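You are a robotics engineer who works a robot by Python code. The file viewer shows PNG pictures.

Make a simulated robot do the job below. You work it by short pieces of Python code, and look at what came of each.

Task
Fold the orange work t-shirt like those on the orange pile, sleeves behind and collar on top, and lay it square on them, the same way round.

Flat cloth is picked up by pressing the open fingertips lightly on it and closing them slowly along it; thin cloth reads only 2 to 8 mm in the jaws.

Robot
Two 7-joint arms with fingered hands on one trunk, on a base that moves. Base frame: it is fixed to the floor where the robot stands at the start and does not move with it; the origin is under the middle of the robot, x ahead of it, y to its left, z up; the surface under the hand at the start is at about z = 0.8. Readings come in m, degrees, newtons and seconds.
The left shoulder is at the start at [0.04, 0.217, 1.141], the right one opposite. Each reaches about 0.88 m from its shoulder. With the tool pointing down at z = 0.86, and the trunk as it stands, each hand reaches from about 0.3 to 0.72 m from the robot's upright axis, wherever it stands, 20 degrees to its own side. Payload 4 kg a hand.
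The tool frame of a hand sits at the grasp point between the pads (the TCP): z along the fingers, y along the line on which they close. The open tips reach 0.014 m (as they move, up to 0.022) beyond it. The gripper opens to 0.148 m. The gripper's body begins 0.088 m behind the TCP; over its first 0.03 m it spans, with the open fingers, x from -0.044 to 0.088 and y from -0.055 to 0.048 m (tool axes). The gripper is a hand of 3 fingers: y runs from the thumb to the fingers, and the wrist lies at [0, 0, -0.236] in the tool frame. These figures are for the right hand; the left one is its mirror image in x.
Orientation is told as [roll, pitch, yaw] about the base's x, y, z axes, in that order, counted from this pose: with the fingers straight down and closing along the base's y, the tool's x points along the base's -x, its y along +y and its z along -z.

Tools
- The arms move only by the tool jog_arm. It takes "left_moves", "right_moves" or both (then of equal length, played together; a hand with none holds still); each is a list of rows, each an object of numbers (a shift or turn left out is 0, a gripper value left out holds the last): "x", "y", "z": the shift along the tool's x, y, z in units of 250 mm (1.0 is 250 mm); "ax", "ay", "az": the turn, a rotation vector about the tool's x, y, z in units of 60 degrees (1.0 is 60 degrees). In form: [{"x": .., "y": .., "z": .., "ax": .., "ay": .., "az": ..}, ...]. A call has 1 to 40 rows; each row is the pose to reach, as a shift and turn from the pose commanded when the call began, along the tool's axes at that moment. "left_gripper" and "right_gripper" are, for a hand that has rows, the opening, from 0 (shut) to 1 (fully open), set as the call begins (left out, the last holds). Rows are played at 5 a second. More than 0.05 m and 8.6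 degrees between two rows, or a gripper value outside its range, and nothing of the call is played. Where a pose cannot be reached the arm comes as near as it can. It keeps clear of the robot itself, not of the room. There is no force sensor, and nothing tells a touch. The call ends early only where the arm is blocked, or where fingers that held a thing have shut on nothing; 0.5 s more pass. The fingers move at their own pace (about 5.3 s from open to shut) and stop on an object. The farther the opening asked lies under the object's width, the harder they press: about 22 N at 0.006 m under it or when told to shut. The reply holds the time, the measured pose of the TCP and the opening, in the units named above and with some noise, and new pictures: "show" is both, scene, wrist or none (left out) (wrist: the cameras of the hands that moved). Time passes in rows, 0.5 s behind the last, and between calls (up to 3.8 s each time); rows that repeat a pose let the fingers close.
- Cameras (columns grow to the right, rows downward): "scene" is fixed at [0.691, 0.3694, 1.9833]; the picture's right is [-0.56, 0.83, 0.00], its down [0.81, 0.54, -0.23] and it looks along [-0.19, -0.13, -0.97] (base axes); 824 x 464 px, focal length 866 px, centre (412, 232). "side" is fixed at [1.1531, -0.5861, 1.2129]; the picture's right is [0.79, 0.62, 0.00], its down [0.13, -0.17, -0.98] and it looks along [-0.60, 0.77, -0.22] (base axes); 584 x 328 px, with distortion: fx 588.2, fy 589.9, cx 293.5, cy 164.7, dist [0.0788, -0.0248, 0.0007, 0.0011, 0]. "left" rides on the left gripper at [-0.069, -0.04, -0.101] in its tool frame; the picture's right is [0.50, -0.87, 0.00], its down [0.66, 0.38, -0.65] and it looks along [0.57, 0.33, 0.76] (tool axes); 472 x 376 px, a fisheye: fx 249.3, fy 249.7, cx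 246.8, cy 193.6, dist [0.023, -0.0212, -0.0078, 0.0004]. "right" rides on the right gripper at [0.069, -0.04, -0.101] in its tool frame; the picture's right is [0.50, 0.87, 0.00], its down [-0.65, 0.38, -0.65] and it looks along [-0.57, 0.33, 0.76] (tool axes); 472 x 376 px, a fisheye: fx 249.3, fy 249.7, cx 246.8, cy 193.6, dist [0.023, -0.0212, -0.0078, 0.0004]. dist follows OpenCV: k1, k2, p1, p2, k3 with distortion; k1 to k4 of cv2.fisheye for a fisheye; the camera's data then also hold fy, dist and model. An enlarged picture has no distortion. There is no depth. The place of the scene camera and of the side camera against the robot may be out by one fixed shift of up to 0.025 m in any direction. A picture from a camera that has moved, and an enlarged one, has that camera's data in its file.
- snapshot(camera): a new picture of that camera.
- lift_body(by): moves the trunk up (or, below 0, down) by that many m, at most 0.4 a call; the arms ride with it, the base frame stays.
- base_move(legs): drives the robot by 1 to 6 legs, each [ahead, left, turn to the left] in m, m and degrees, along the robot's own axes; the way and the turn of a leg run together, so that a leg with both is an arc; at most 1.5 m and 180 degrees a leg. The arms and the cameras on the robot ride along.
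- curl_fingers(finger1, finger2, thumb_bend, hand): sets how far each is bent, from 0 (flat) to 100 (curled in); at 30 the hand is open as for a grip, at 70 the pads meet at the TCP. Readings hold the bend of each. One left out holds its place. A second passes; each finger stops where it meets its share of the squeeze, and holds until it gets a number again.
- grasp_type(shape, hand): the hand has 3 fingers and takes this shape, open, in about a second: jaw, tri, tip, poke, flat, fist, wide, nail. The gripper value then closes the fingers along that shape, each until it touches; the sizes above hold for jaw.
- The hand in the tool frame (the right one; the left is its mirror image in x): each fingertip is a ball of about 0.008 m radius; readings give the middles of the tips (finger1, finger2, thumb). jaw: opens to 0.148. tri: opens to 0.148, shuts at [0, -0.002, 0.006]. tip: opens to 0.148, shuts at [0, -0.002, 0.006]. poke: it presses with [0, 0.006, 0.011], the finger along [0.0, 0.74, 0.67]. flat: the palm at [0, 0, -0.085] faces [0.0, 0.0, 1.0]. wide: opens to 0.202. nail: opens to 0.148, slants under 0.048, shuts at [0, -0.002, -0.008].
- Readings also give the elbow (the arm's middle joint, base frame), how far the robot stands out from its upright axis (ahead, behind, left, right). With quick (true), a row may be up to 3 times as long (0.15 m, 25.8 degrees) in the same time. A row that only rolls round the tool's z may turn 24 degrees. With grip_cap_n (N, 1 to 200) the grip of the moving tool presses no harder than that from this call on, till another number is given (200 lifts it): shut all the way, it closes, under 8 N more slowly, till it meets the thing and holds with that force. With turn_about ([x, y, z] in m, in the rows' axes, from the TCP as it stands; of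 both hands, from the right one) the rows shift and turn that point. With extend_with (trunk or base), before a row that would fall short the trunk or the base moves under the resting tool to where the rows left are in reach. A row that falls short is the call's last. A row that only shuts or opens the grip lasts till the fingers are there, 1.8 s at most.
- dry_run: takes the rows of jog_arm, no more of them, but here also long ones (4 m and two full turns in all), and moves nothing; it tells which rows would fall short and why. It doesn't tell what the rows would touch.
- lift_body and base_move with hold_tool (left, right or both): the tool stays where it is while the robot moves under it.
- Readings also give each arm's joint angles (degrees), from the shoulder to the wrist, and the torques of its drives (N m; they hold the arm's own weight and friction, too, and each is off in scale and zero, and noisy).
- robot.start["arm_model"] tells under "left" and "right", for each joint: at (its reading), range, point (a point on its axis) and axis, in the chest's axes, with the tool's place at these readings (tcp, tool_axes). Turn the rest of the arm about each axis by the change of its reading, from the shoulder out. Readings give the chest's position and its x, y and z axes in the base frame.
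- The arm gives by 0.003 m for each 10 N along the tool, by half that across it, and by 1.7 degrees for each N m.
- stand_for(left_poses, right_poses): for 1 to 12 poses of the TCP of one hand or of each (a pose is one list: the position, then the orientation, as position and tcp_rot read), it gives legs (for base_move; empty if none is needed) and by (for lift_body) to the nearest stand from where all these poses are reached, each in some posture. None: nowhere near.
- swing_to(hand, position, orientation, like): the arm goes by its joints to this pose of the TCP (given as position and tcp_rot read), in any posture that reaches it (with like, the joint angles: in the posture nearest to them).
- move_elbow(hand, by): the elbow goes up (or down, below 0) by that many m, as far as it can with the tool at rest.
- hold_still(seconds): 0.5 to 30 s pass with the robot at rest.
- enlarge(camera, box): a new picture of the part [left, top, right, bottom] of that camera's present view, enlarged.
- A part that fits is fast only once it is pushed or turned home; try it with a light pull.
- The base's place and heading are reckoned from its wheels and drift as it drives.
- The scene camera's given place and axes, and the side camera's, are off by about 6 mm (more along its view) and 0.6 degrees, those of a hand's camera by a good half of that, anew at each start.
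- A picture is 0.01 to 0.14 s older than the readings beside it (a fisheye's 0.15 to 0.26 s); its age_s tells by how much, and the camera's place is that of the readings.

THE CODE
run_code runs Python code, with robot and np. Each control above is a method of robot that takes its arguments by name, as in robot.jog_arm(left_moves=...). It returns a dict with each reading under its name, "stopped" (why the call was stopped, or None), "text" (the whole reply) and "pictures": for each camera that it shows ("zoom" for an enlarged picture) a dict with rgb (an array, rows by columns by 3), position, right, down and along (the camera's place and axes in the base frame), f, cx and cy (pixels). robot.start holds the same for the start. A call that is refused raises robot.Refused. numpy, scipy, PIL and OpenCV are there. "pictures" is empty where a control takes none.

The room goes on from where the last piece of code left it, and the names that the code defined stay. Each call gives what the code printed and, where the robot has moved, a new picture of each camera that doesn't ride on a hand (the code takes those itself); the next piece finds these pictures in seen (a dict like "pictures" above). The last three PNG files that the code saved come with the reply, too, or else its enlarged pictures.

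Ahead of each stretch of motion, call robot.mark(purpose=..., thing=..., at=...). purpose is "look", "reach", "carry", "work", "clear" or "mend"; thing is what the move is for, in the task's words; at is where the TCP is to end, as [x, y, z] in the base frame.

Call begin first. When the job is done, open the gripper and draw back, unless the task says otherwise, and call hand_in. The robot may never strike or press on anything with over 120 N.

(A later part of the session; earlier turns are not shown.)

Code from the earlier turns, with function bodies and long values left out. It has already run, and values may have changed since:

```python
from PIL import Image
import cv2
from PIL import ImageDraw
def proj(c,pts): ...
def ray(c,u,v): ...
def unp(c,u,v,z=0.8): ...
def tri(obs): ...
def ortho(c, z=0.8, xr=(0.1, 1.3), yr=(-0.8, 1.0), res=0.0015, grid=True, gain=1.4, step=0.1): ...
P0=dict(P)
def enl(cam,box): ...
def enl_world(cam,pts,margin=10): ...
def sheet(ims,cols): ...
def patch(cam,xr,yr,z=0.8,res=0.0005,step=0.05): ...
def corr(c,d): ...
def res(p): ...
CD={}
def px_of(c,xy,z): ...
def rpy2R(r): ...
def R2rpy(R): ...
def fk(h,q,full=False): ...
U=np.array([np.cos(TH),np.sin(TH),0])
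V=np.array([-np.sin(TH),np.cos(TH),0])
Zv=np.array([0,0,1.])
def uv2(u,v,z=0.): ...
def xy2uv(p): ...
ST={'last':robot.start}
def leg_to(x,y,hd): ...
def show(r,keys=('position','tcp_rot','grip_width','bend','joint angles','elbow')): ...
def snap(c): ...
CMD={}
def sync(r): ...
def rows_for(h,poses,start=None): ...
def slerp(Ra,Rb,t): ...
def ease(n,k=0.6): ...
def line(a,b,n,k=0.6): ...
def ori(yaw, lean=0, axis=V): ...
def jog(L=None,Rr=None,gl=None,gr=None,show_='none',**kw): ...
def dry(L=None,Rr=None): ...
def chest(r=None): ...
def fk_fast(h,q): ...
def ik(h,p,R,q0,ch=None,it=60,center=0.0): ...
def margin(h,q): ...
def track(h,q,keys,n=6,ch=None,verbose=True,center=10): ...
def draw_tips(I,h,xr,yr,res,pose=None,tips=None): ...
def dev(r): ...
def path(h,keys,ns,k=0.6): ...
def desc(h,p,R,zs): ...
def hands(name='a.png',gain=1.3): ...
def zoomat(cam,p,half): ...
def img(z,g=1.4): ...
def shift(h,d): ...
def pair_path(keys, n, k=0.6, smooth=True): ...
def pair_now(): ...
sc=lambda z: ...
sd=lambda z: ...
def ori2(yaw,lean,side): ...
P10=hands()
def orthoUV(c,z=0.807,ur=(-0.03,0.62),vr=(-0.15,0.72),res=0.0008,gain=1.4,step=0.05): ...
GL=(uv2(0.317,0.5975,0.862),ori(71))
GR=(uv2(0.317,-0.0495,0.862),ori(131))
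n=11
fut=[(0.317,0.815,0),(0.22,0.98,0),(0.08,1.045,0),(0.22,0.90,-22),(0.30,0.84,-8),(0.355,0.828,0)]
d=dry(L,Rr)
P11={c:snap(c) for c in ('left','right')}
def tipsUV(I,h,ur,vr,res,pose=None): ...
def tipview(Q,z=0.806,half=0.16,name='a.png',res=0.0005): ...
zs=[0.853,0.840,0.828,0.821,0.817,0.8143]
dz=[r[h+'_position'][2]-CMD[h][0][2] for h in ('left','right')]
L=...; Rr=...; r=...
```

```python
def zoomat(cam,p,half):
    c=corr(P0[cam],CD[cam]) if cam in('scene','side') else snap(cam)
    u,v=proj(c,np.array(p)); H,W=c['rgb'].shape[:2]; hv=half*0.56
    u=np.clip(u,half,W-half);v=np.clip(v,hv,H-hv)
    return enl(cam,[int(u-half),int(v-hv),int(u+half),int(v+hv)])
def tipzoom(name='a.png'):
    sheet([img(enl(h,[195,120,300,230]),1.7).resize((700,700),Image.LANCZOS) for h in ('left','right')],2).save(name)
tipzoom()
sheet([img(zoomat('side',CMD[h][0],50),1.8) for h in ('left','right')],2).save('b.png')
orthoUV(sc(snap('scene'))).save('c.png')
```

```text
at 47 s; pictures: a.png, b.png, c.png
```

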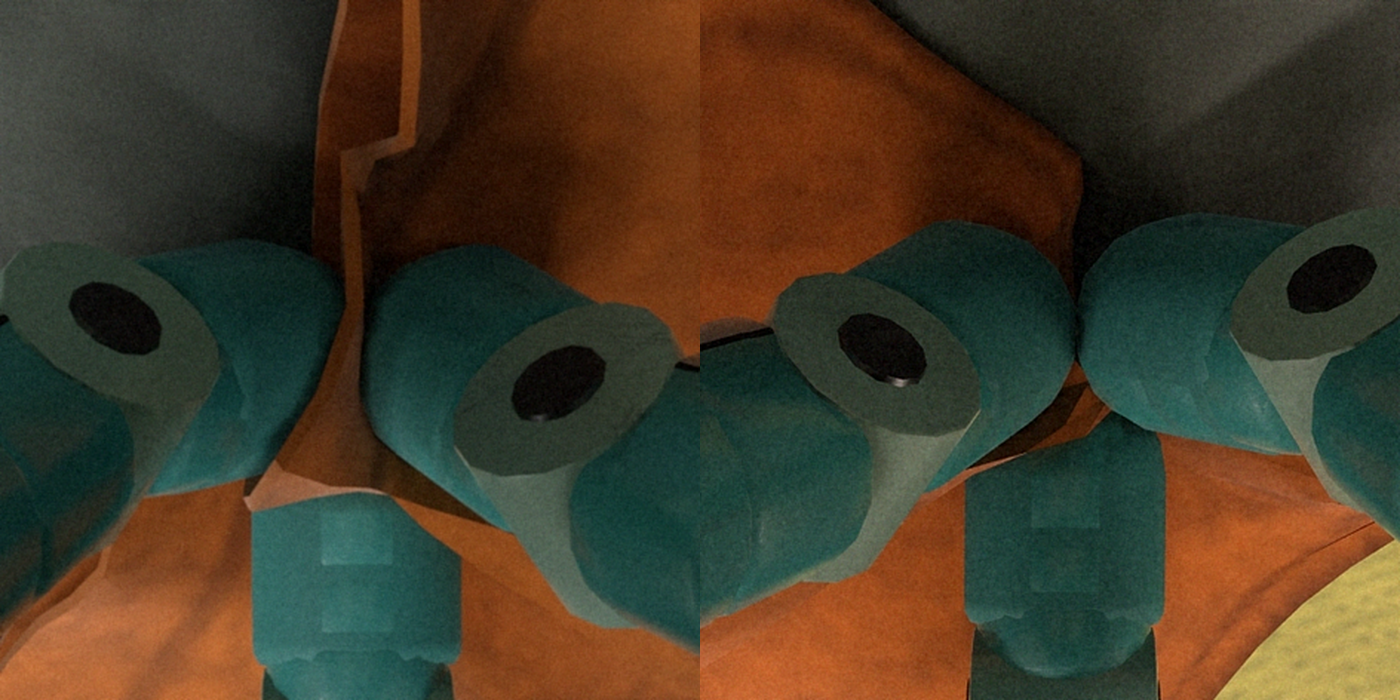

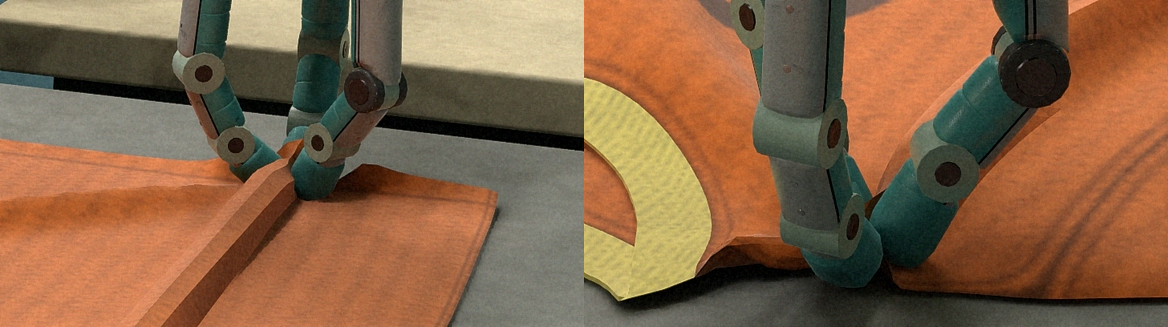

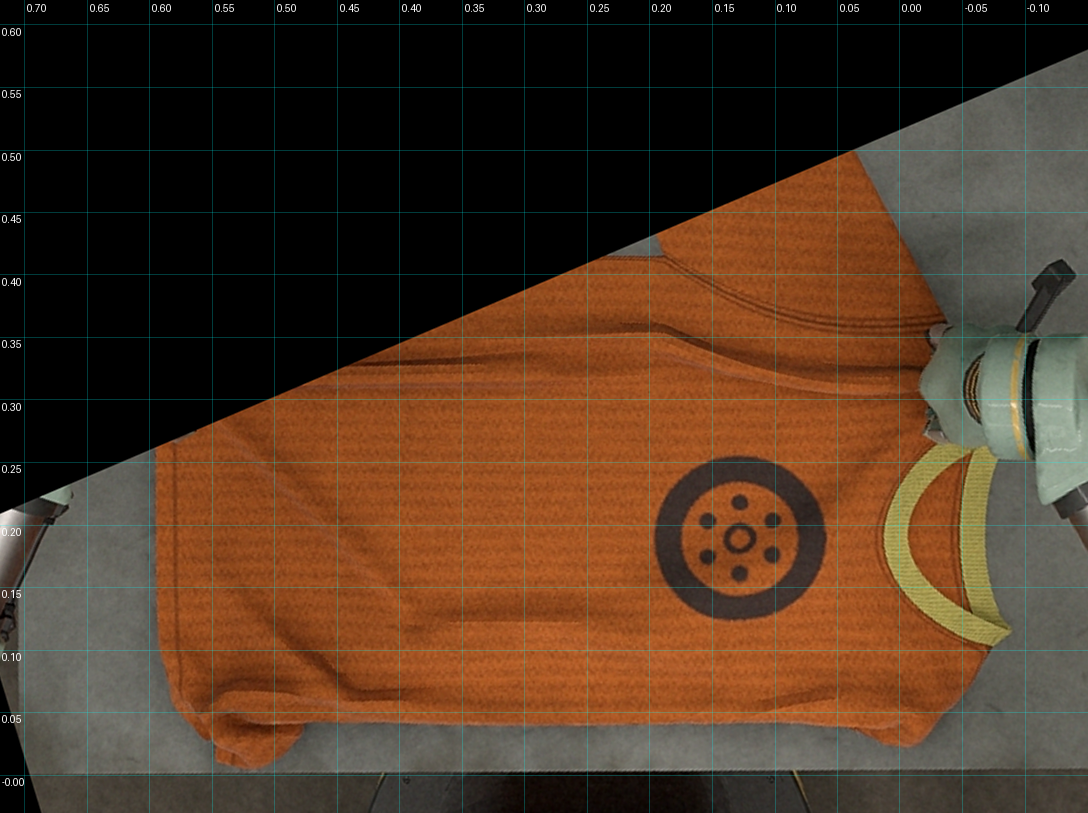

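```python
k0=pair_now(); sp=k0[2]; uc,vc=xy2uv(k0[0]); print(uc,vc,sp,k0[1])
RL,RR=ori(71),ori(131)
keys=[k0,(uv2(0.295,vc,0.852),101,sp,RL,RR),(uv2(0.262,vc,0.897),101,sp,RL,RR)]
L,Rr=pair_path(keys,8,k=0.5)
robot.mark(purpose='work',thing='orange work t-shirt, fold the far side and sleeve behind',at=[float(x) for x in uv2(0.35,vc-sp/2,0.828)])
r=jog(L,Rr); dev(r)
P13=hands('b.png'); tipzoom('a.png')
Za=enl('side',[160,150,520,328]); img(Za,1.5).resize((1168,656)).save('c.png')
```

```text
0.3175 0.27525000000000005 0.6205008058012496 101.09233800146498
left dev mm [ 0.7 -0.6 -0.6] rot [0.3, 0.1, 71.0] w 0.0 bend [69.0, 69.0, 70.0] tq [19.14, 1.09, 6.93, 0.23, -0.04, 0.14, 0.06] tips [[-0.007, 0.0052, 0.007], [0.0093, 0.0058, 0.0056], [0.0006, -0.0069, 0.005]]
right dev mm [ 0.2 -0.7 -0.1] rot [-0.1, 0.0, 130.8] w 0.0 bend [68.0, 69.0, 70.0] tq [20.42, -2.62, 4.08, -1.93, 0.21, 0.03, -0.07] tips [[0.0078, 0.0074, 0.0068], [-0.009, 0.0074, 0.0057], [0.0, -0.0078, 0.0054]]
at 49 s; pictures: scene, side, b.png, a.png, c.png
```

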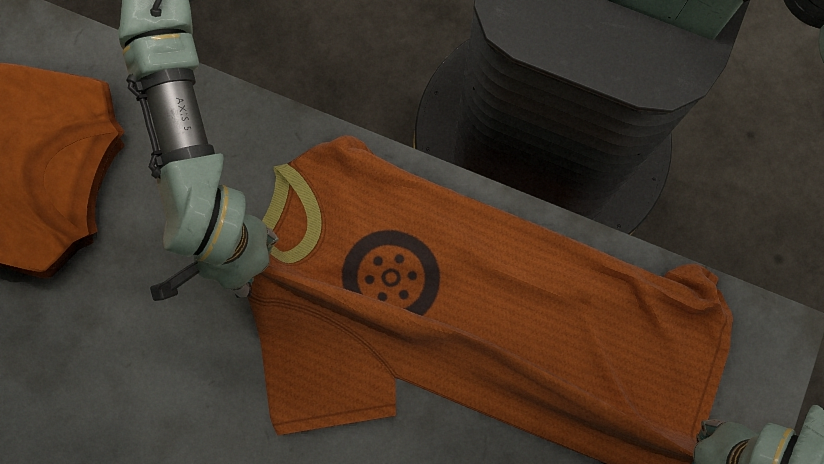

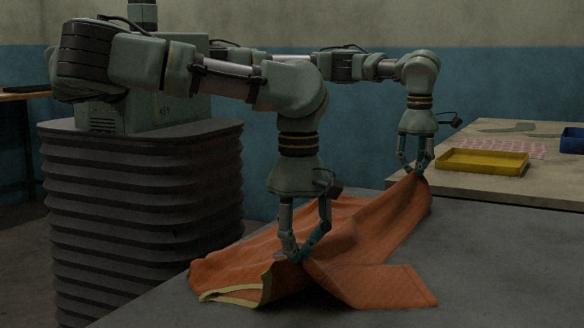

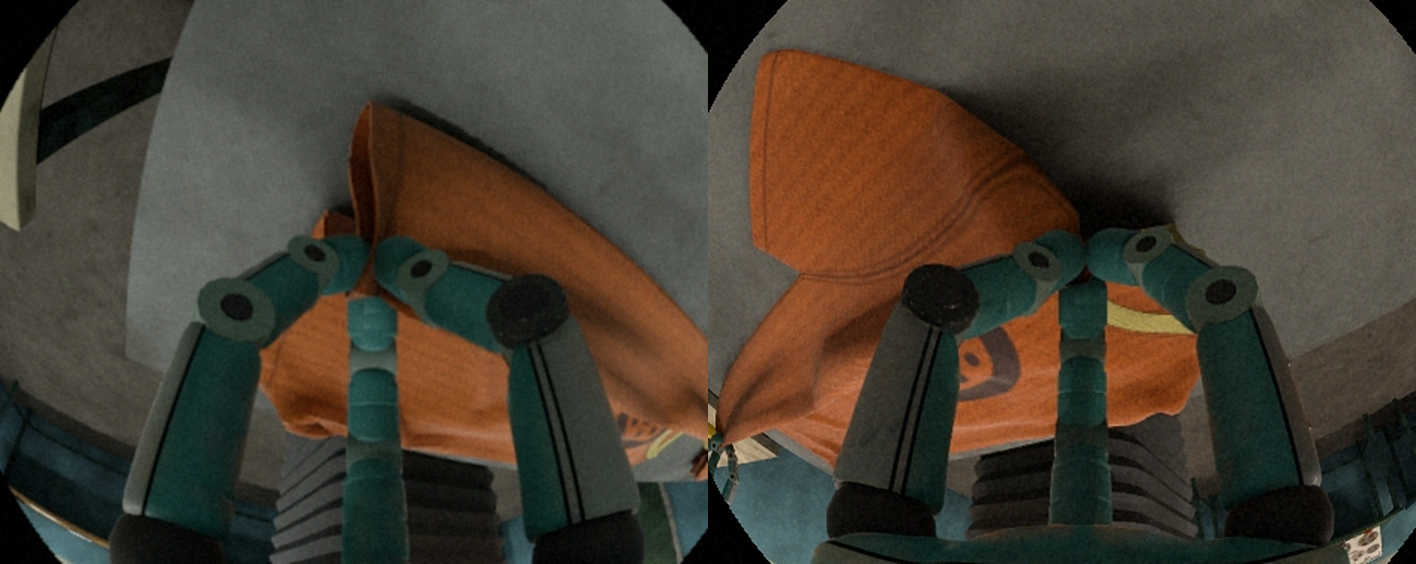

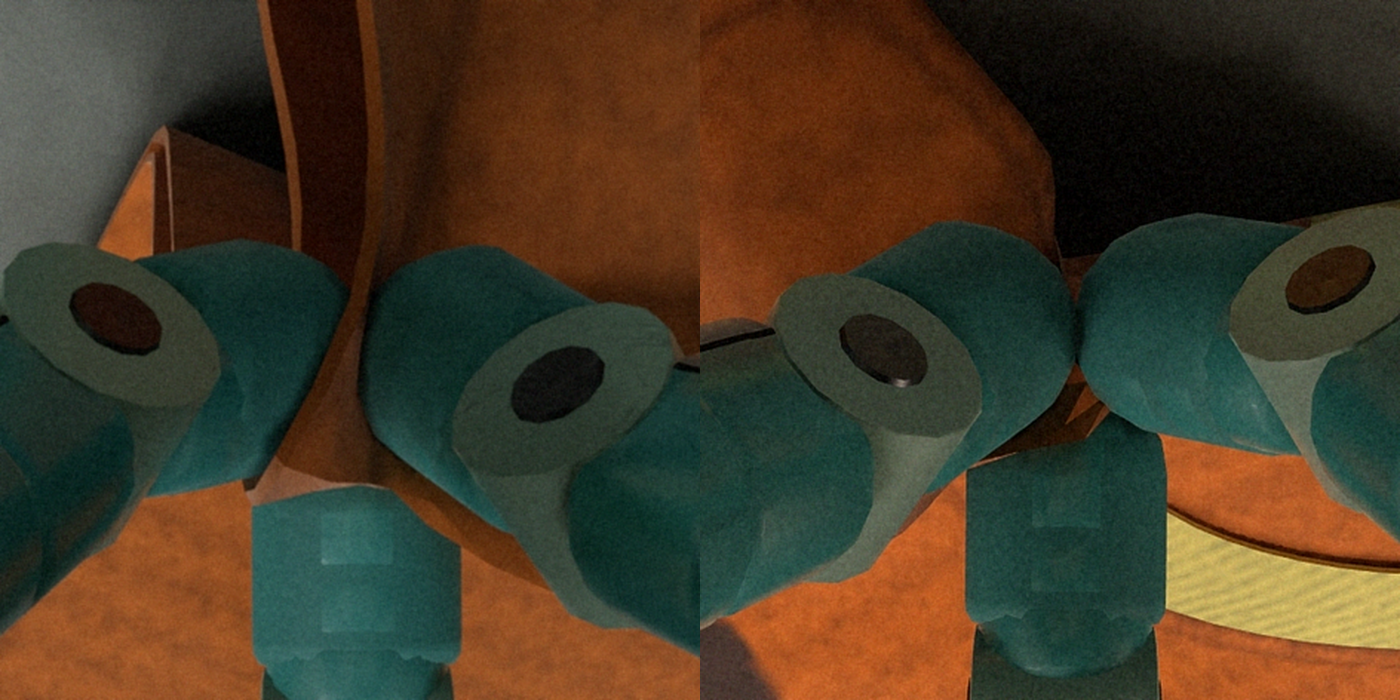

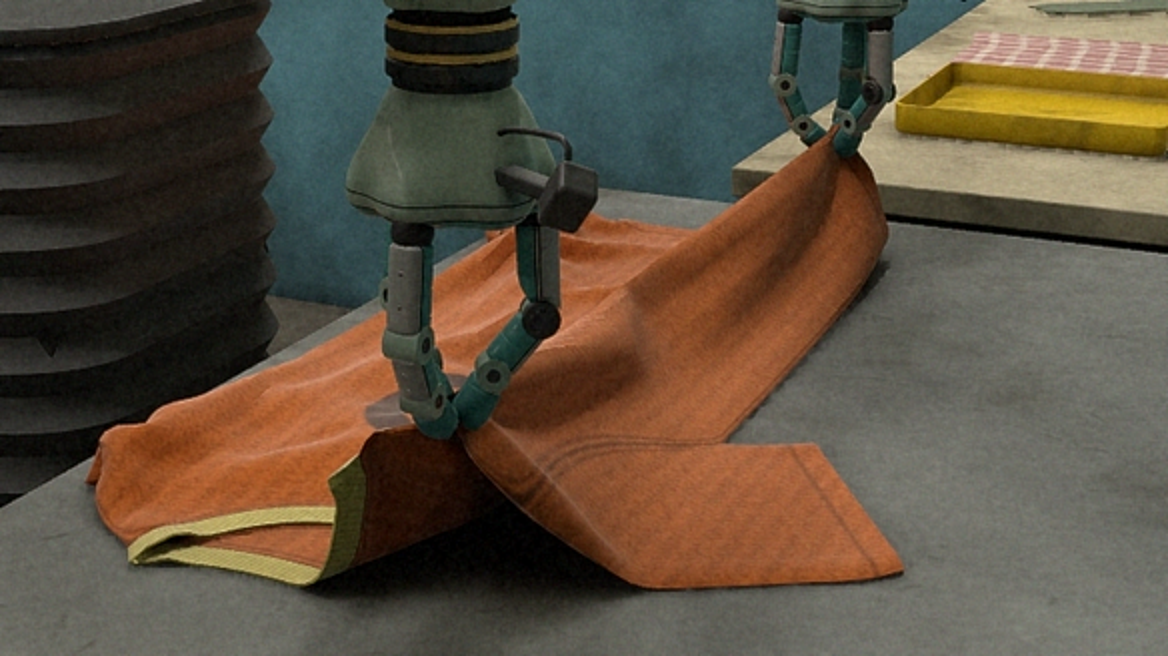

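```python
k0=pair_now()
keys=[k0,(uv2(0.215,vc,0.965),101,sp+0.002,RL,RR),(uv2(0.15,vc,1.028),101,sp+0.004,RL,RR),(uv2(0.095,vc,1.055),101,sp+0.005,RL,RR)]
L,Rr=pair_path(keys,14,k=0.5)
d=dry(L,Rr); assert 'would fall short' not in d['text']
r=jog(L,Rr); dev(r)
P14=hands('a.png')
Za=enl('side',[140,90,460,328]); img(Za,1.6).resize((1168,656)).save('b.png')
Zh=enl('scene',[200,100,780,420]); img(Zh,1.6).resize((1236,696)).save('c.png')
```

```text
left dev mm [ 0.8  0.  -0.7] rot [0.2, 0.1, 71.1] w 0.0 bend [69.0, 69.0, 70.0] tq [13.21, -3.09, 6.7, -1.37, -0.02, 0.15, 0.09] tips [[-0.007, 0.0052, 0.007], [0.0093, 0.0058, 0.0056], [0.0006, -0.0069, 0.005]]
right dev mm [-0.4 -0.1 -0.2] rot [-0.1, 0.0, 130.8] w 0.0 bend [68.0, 69.0, 70.0] tq [13.08, -8.83, 4.15, -2.88, 0.13, 0.07, -0.01] tips [[0.0078, 0.0074, 0.0068], [-0.009, 0.0074, 0.0057], [-0.0001, -0.0065, 0.006]]
at 54 s; pictures: scene, side, a.png, b.png, c.png
```

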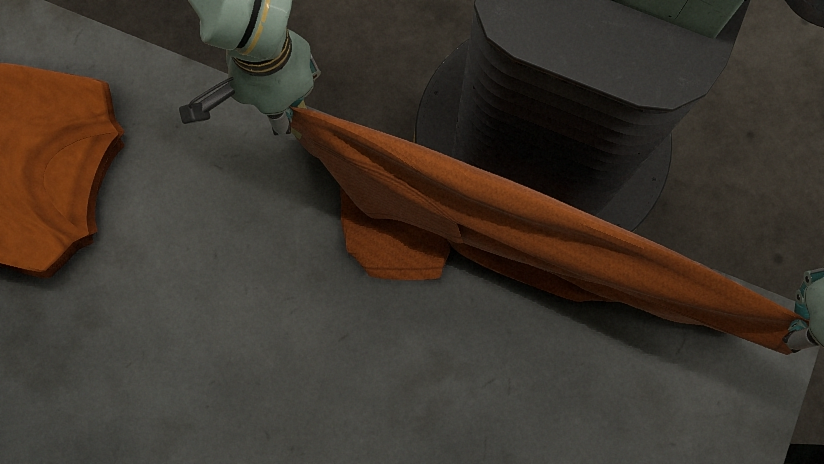

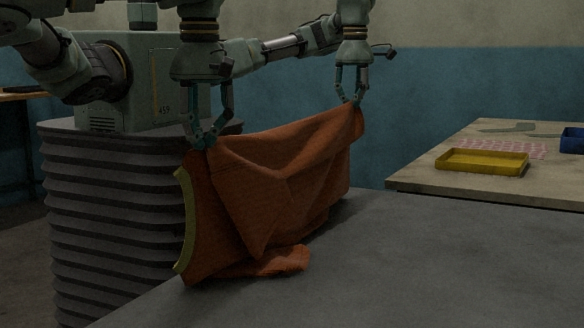

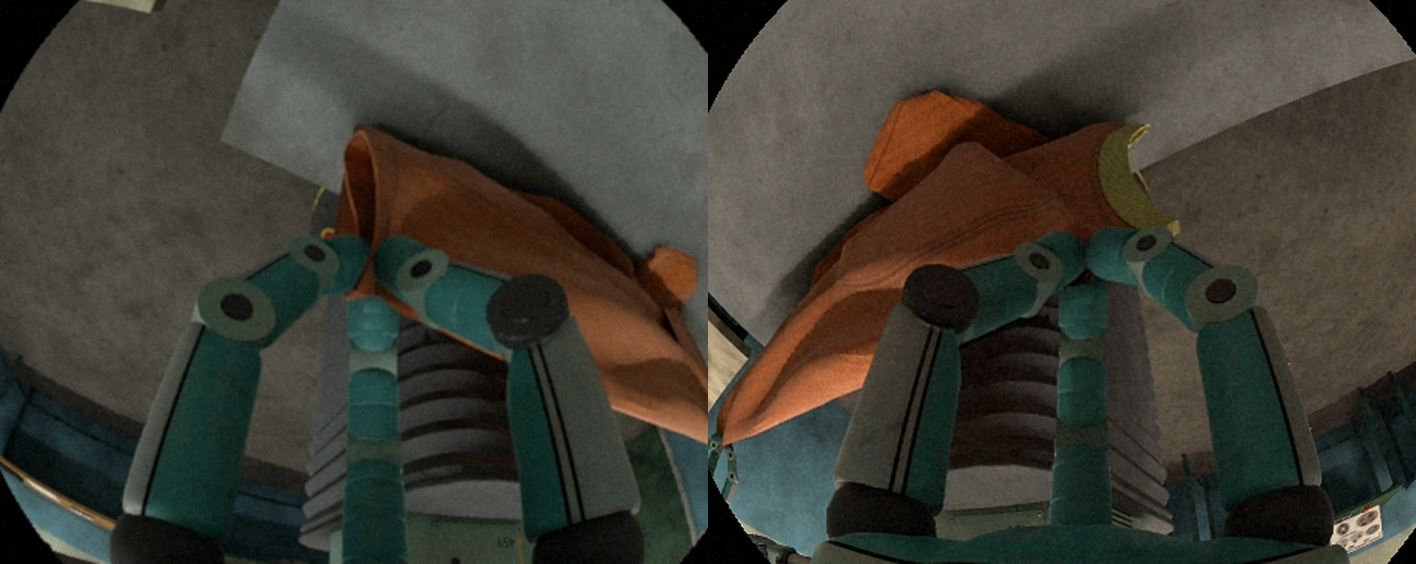

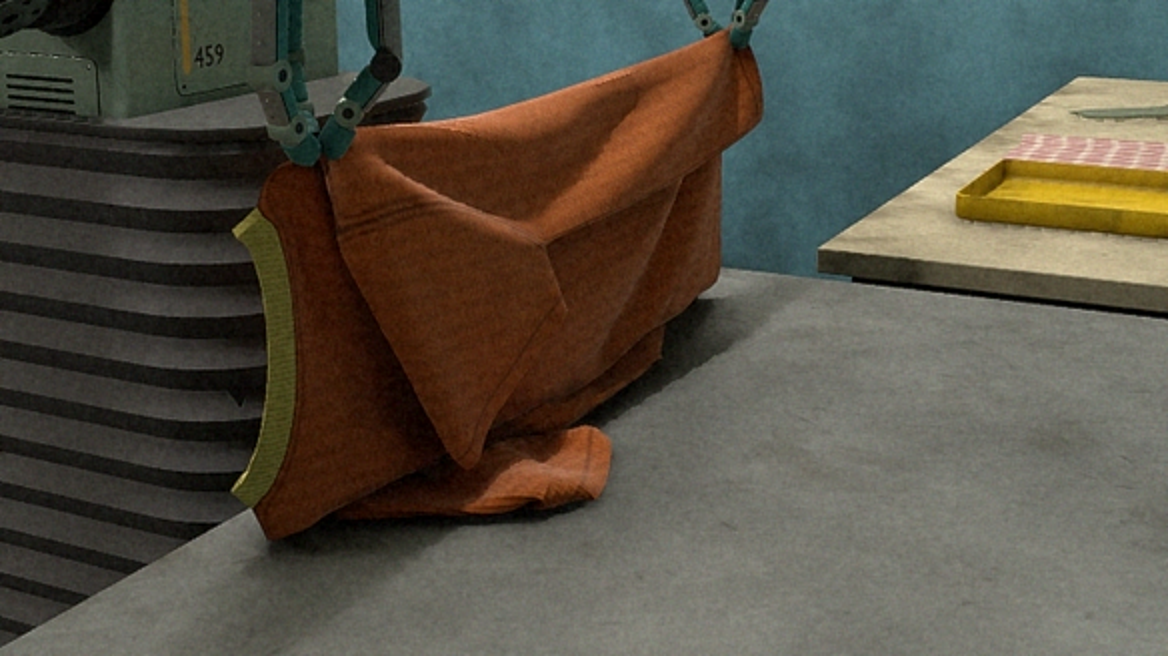

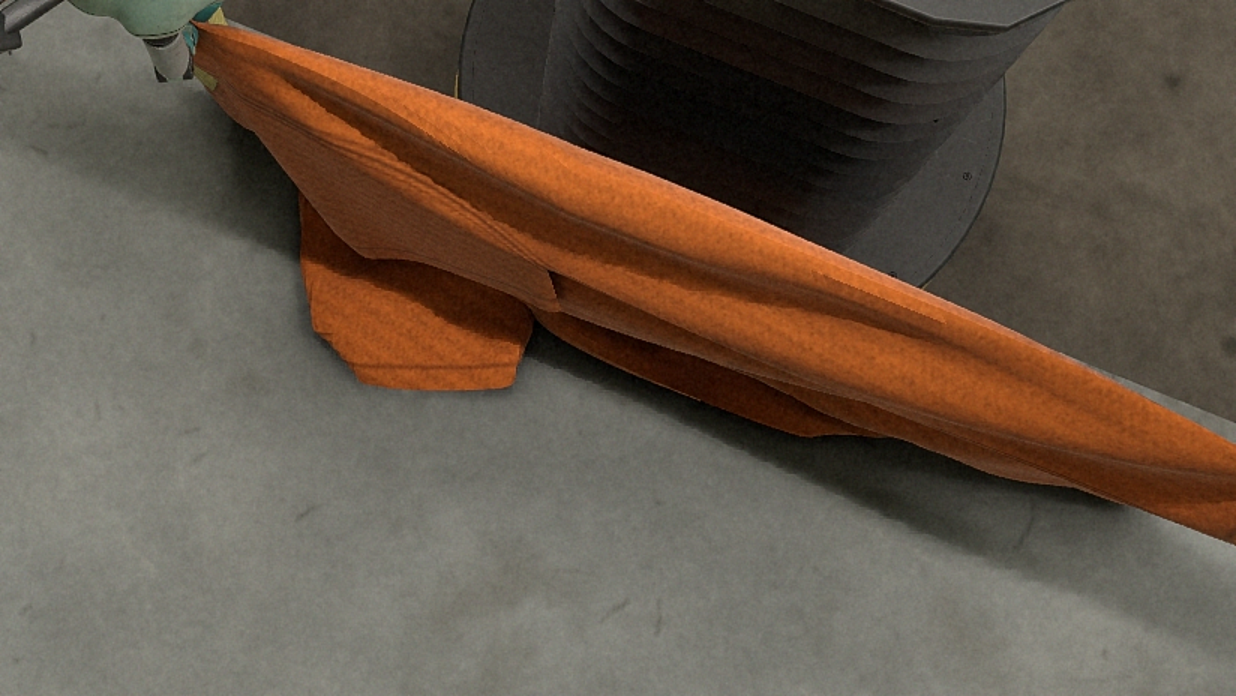

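```python
img(enl('left',[180,60,340,200]),2.2).resize((900,900),Image.LANCZOS).save('a.png')
img(enl('side',[270,170,380,250]),2.6).resize((1168,656)).save('b.png')
orthoUV(sc(enl('scene',[300,160,800,400])),gain=2.2,ur=(-0.03,0.32),vr=(-0.05,0.7),res=0.0006).save('c.png')
```

```text
at 54 s; pictures: a.png, b.png, c.png
```

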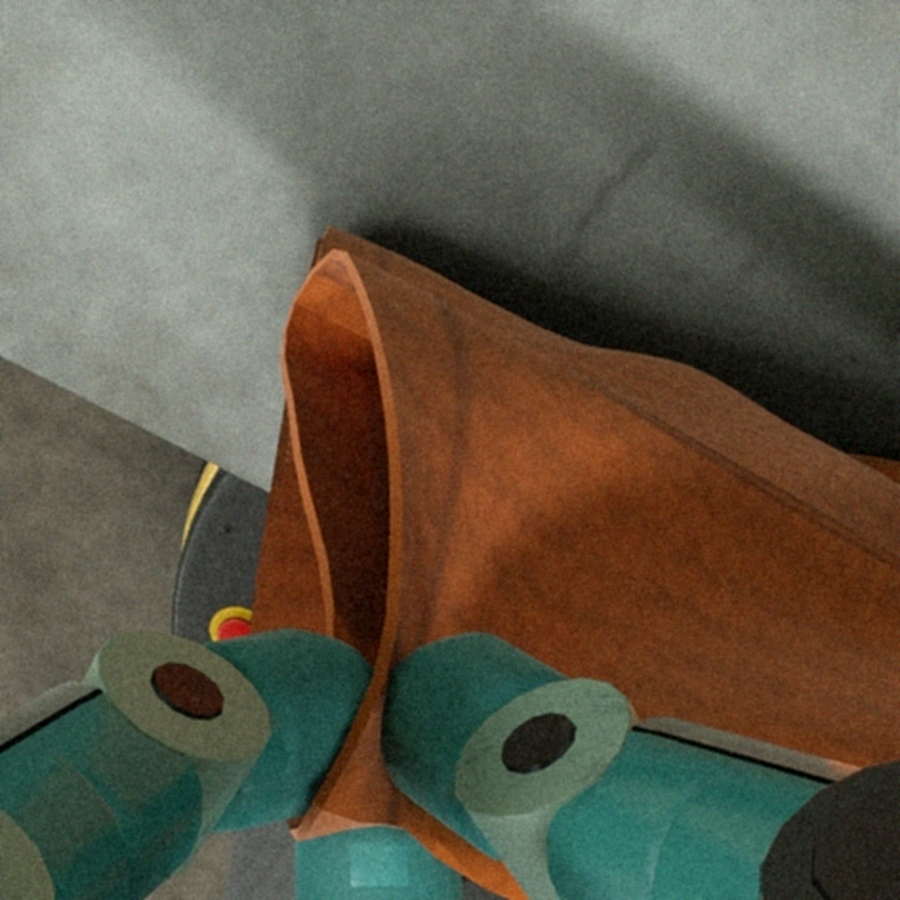

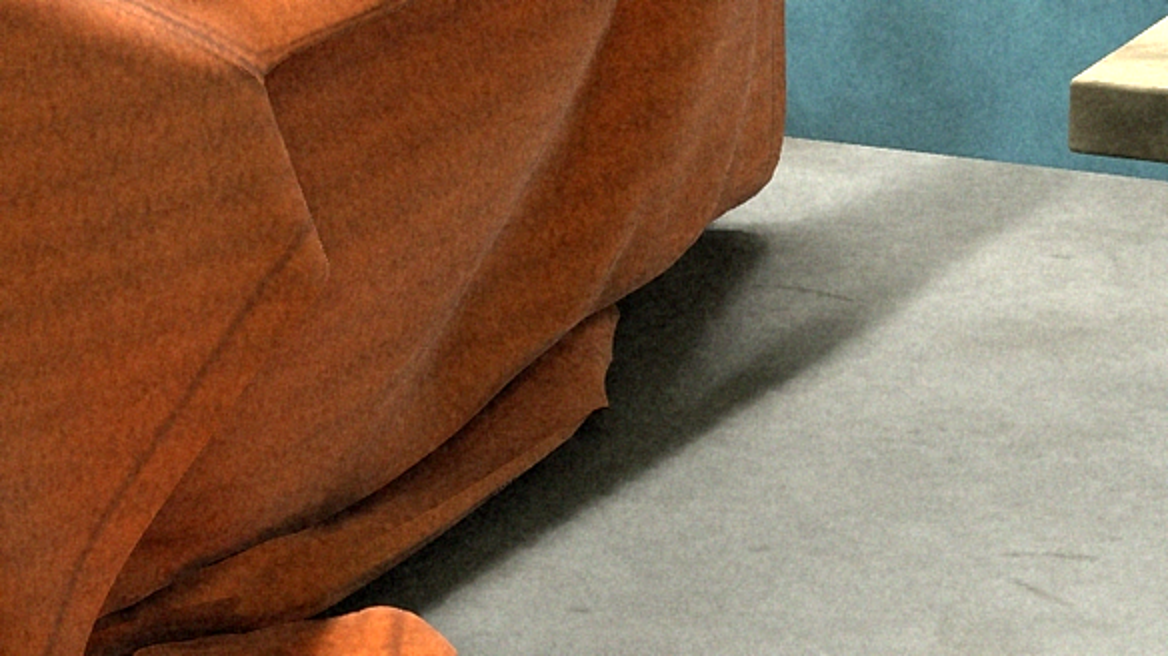

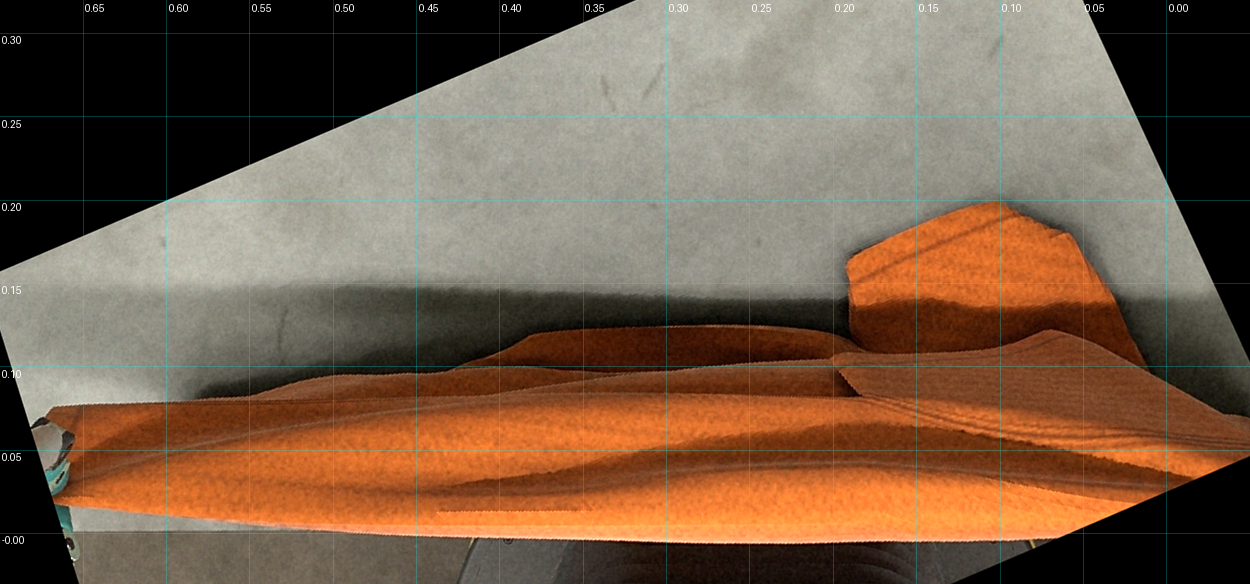

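```python
k0=pair_now(); sp=k0[2]
keys=[k0,(uv2(0.125,vc,1.13),101,sp,RL,RR),(uv2(0.18,vc,1.20),101,sp,RL,RR)]
L,Rr=pair_path(keys,11,k=0.6)
d=dry(L,Rr); assert 'would fall short' not in d['text']
robot.mark(purpose='mend',thing='orange work t-shirt, near flap doubled back at the hem',at=[float(x) for x in uv2(0.045,vc-sp/2,1.075)])
r=jog(L,Rr); dev(r)
P15=hands('a.png')
Za=enl('side',[170,50,470,328]); img(Za,1.9).resize((1168,656)).save('b.png')
img(enl('side',[290,150,410,250]),2.4).resize((1168,656)).save('c.png')
```

```text
left dev mm [ 1.6  0.4 -1.1] rot [0.1, -0.1, 71.0] w 0.0 bend [69.0, 69.0, 70.0] tq [16.15, -5.45, 5.85, -2.37, -0.19, -0.02, 0.01] tips [[-0.007, 0.0052, 0.007], [0.0093, 0.0058, 0.0056], [0.0006, -0.0069, 0.005]]
right dev mm [-0.1  0.3 -0.3] rot [0.1, 0.2, 130.8] w 0.0 bend [68.0, 69.0, 70.0] tq [16.41, -8.11, 2.94, -4.09, -0.15, -0.07, -0.01] tips [[0.009, 0.0059, 0.0075], [-0.0076, 0.0079, 0.0054], [-0.0001, -0.0065, 0.006]]
at 59 s; pictures: scene, side, a.png, b.png, c.png
```

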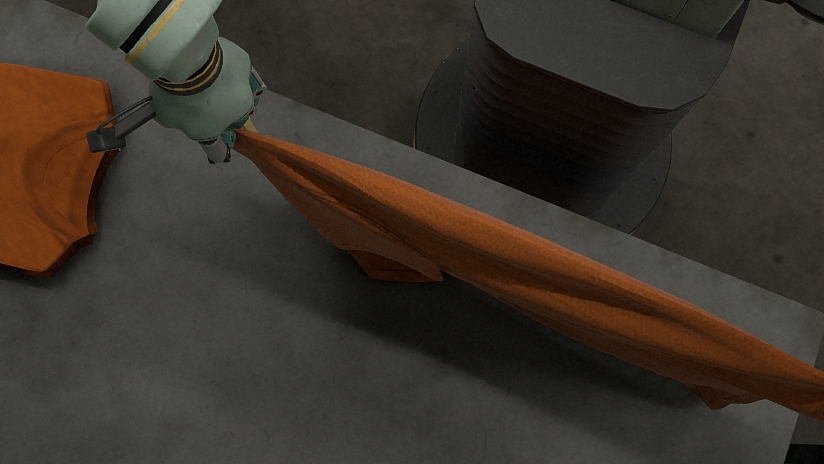

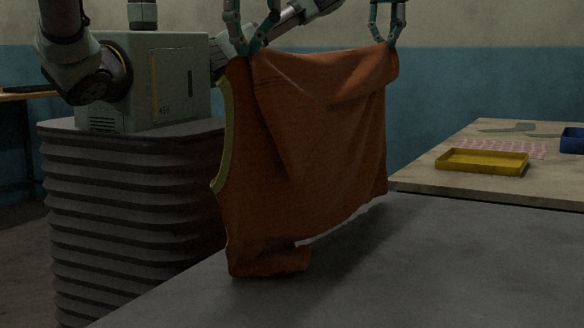

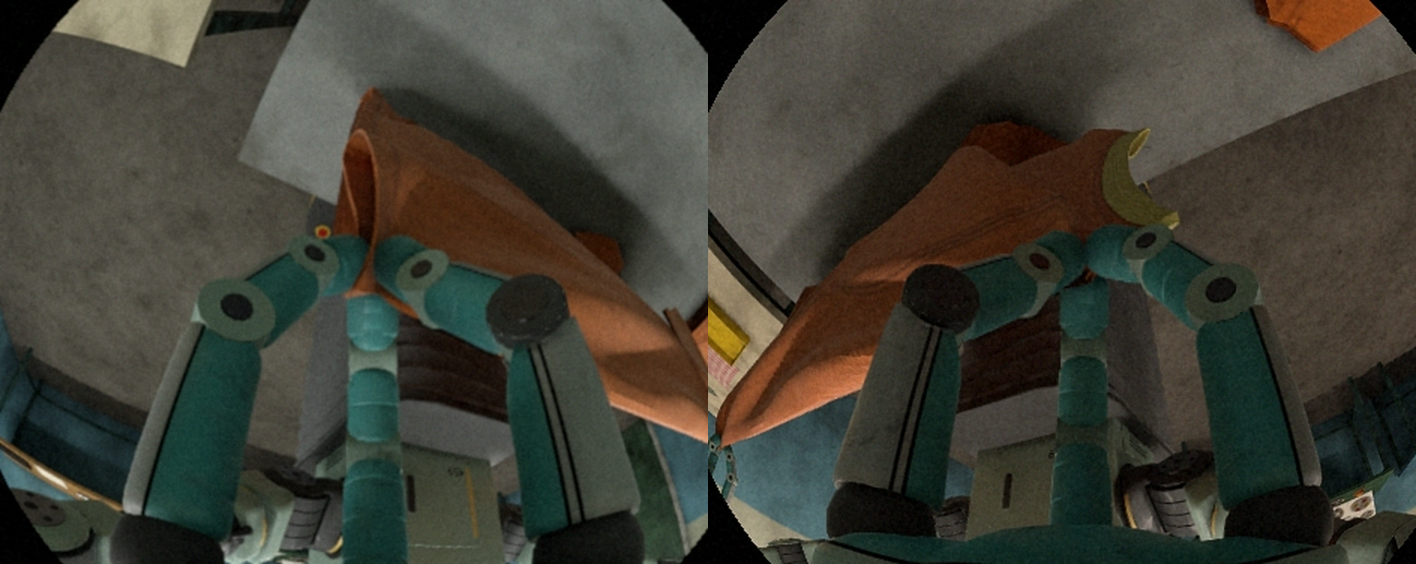

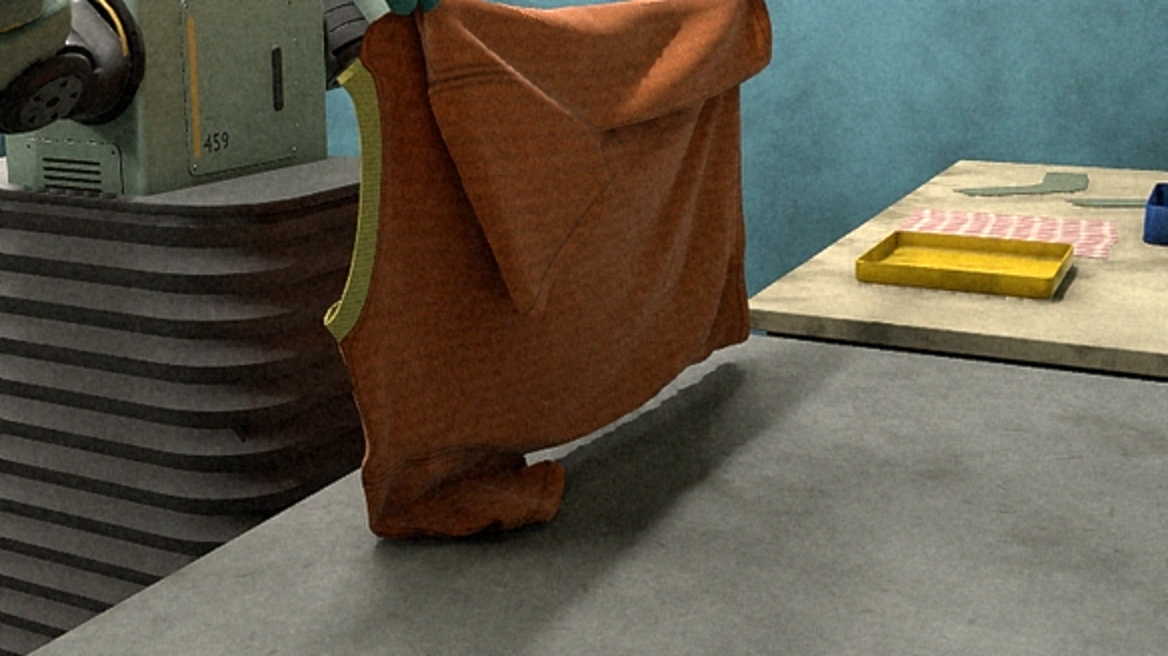

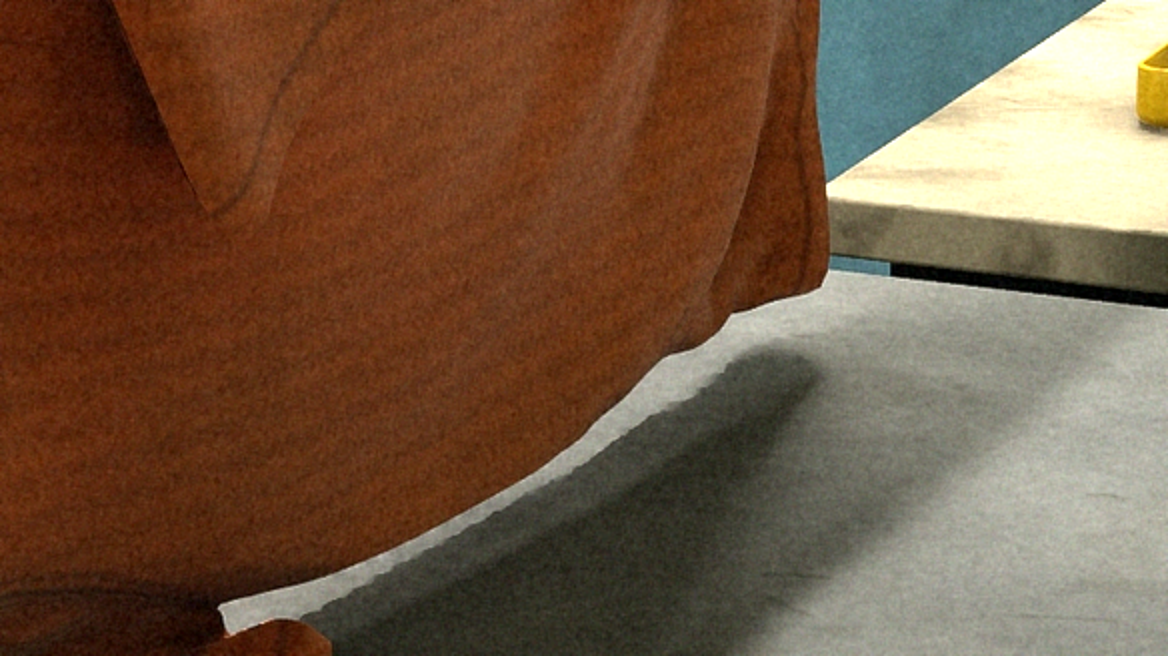

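```python
k0=pair_now(); sp=k0[2]
keys=[k0,(uv2(0.155,vc,1.168),101,sp,RL,RR),(uv2(0.10,vc,1.118),101,sp,RL,RR),(uv2(0.04,vc,1.075),101,sp,RL,RR)]
L,Rr=pair_path(keys,13,k=0.6)
d=dry(L,Rr); assert 'would fall short' not in d['text']
r=jog(L,Rr); dev(r)
P16=hands('a.png')
Za=enl('side',[140,80,440,328]); img(Za,1.9).resize((1168,656)).save('b.png')
orthoUV(sc(enl('scene',[260,120,800,400])),gain=2.0,ur=(-0.05,0.30),vr=(-0.1,0.7),res=0.00065).save('c.png')
```

```text
left dev mm [ 1.   0.2 -0.3] rot [0.1, -0.2, 71.0] w 0.0 bend [69.0, 69.0, 70.0] tq [10.72, -3.41, 6.29, -2.01, -0.13, 0.02, 0.04] tips [[-0.007, 0.0052, 0.007], [0.0093, 0.0058, 0.0056], [0.0006, -0.0069, 0.005]]
right dev mm [-0.3  0.  -0.3] rot [0.1, 0.3, 130.8] w 0.0 bend [68.0, 69.0, 70.0] tq [10.6, -10.15, 3.45, -3.18, 0.19, -0.08, 0.05] tips [[0.01, 0.0059, 0.0073], [-0.0076, 0.0079, 0.0054], [-0.0001, -0.0065, 0.006]]
at 63 s; pictures: scene, side, a.png, b.png, c.png
```

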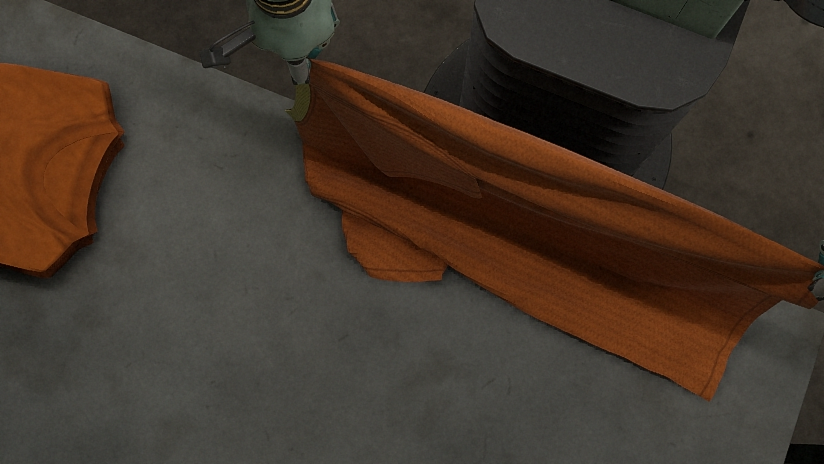

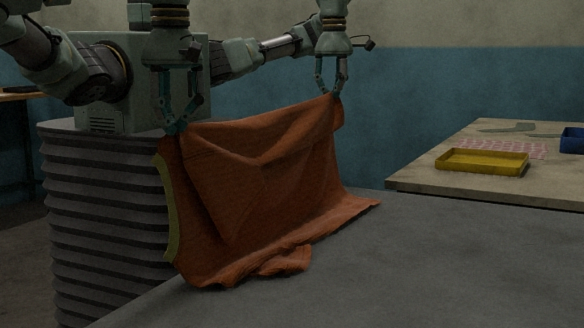

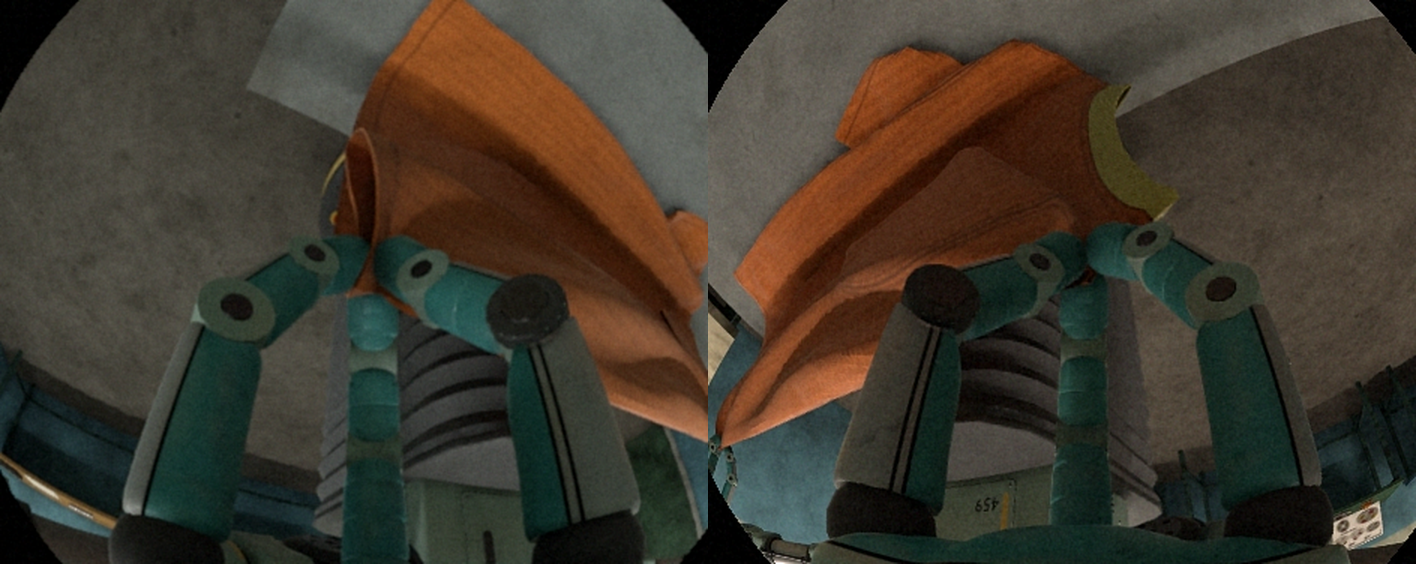

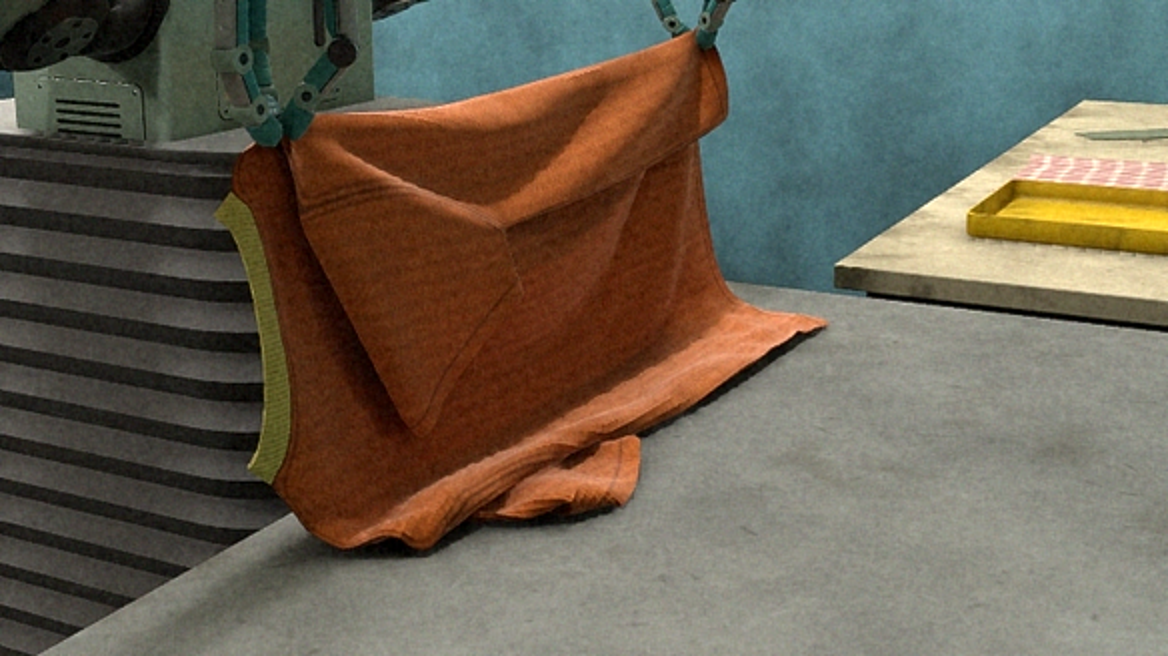

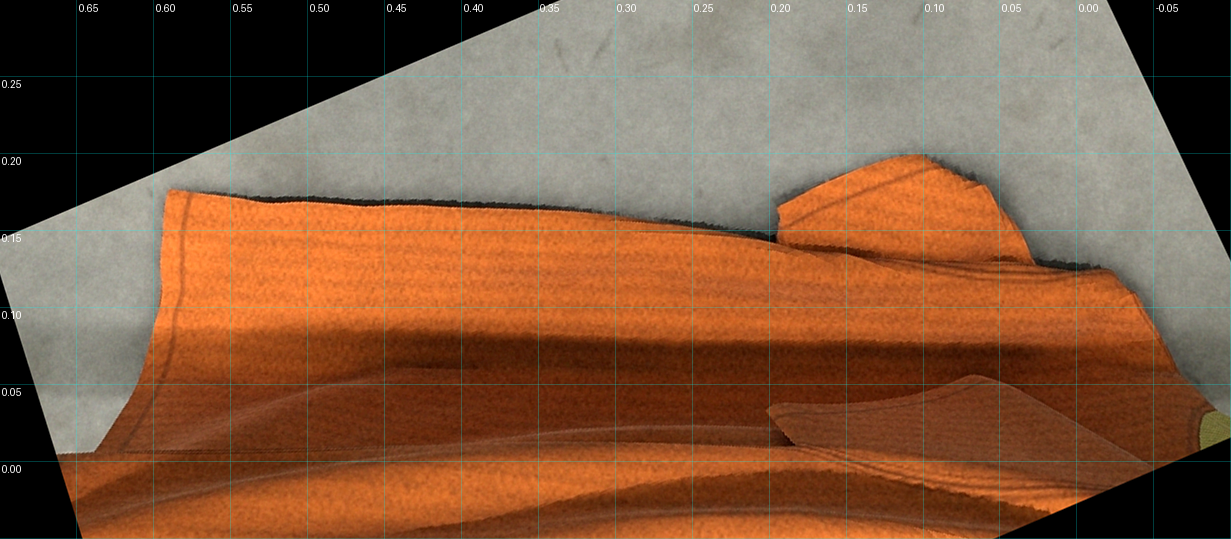

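```python
k0=pair_now(); sp=k0[2]
keys=[k0,(uv2(0.16,vc,1.22),101,sp,ori(71,12),ori(131,12)),(uv2(0.305,vc,1.338),101,sp,ori(71,28),ori(131,28))]
L,Rr=pair_path(keys,22,k=0.7)
d=dry(L+[(uv2(0.17,vc+sp/2,1.195),ori(71,12)),(uv2(0.04,vc+sp/2,1.075),RL)],Rr+[(uv2(0.17,vc-sp/2,1.195),ori(131,12)),(uv2(0.04,vc-sp/2,1.075),RR)]); print(d['text'][:400]); assert 'would fall short' not in d['text']
robot.mark(purpose='mend',thing='orange work t-shirt, pleated near sleeve',at=[float(x) for x in uv2(0.04,vc-sp/2,1.075)])
r=jog(L,Rr); dev(r)
P17=hands('a.png')
Za=enl('side',[230,100,530,328]); img(Za,1.9).resize((1168,656)).save('b.png')
```

```text
every row is in reach
left fingertips at the last pose, as now bent (base frame): [[0.281, 0.662, 1.067], [0.275, 0.647, 1.068], [0.29, 0.652, 1.068]]
right fingertips at the last pose, as now bent (base frame): [[0.404, 0.028, 1.068], [0.391, 0.041, 1.069], [0.406, 0.044, 1.069]]
left dev mm [ 2.4  0.5 -1.2] rot [-24.5, -13.8, 73.9] w 0.0 bend [69.0, 69.0, 70.0] tq [17.58, -4.43, 4.09, -1.04, -0.24, -0.39, 0.05] tips [[-0.007, 0.0052, 0.007], [0.0093, 0.0058, 0.0056], [0.0006, -0.0069, 0.005]]
right dev mm [-0.4  1.5  0.3] rot [-24.8, 13.8, 128.1] w 0.0 bend [67.0, 69.0, 70.0] tq [16.78, -5.37, 1.91, -3.01, -0.41, -0.63, 0.01] tips [[0.0096, 0.0055, 0.0081], [-0.0076, 0.0079, 0.0054], [0.0005, -0.0044, 0.0058]]
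at 69 s; pictures: scene, side, a.png, b.png
```

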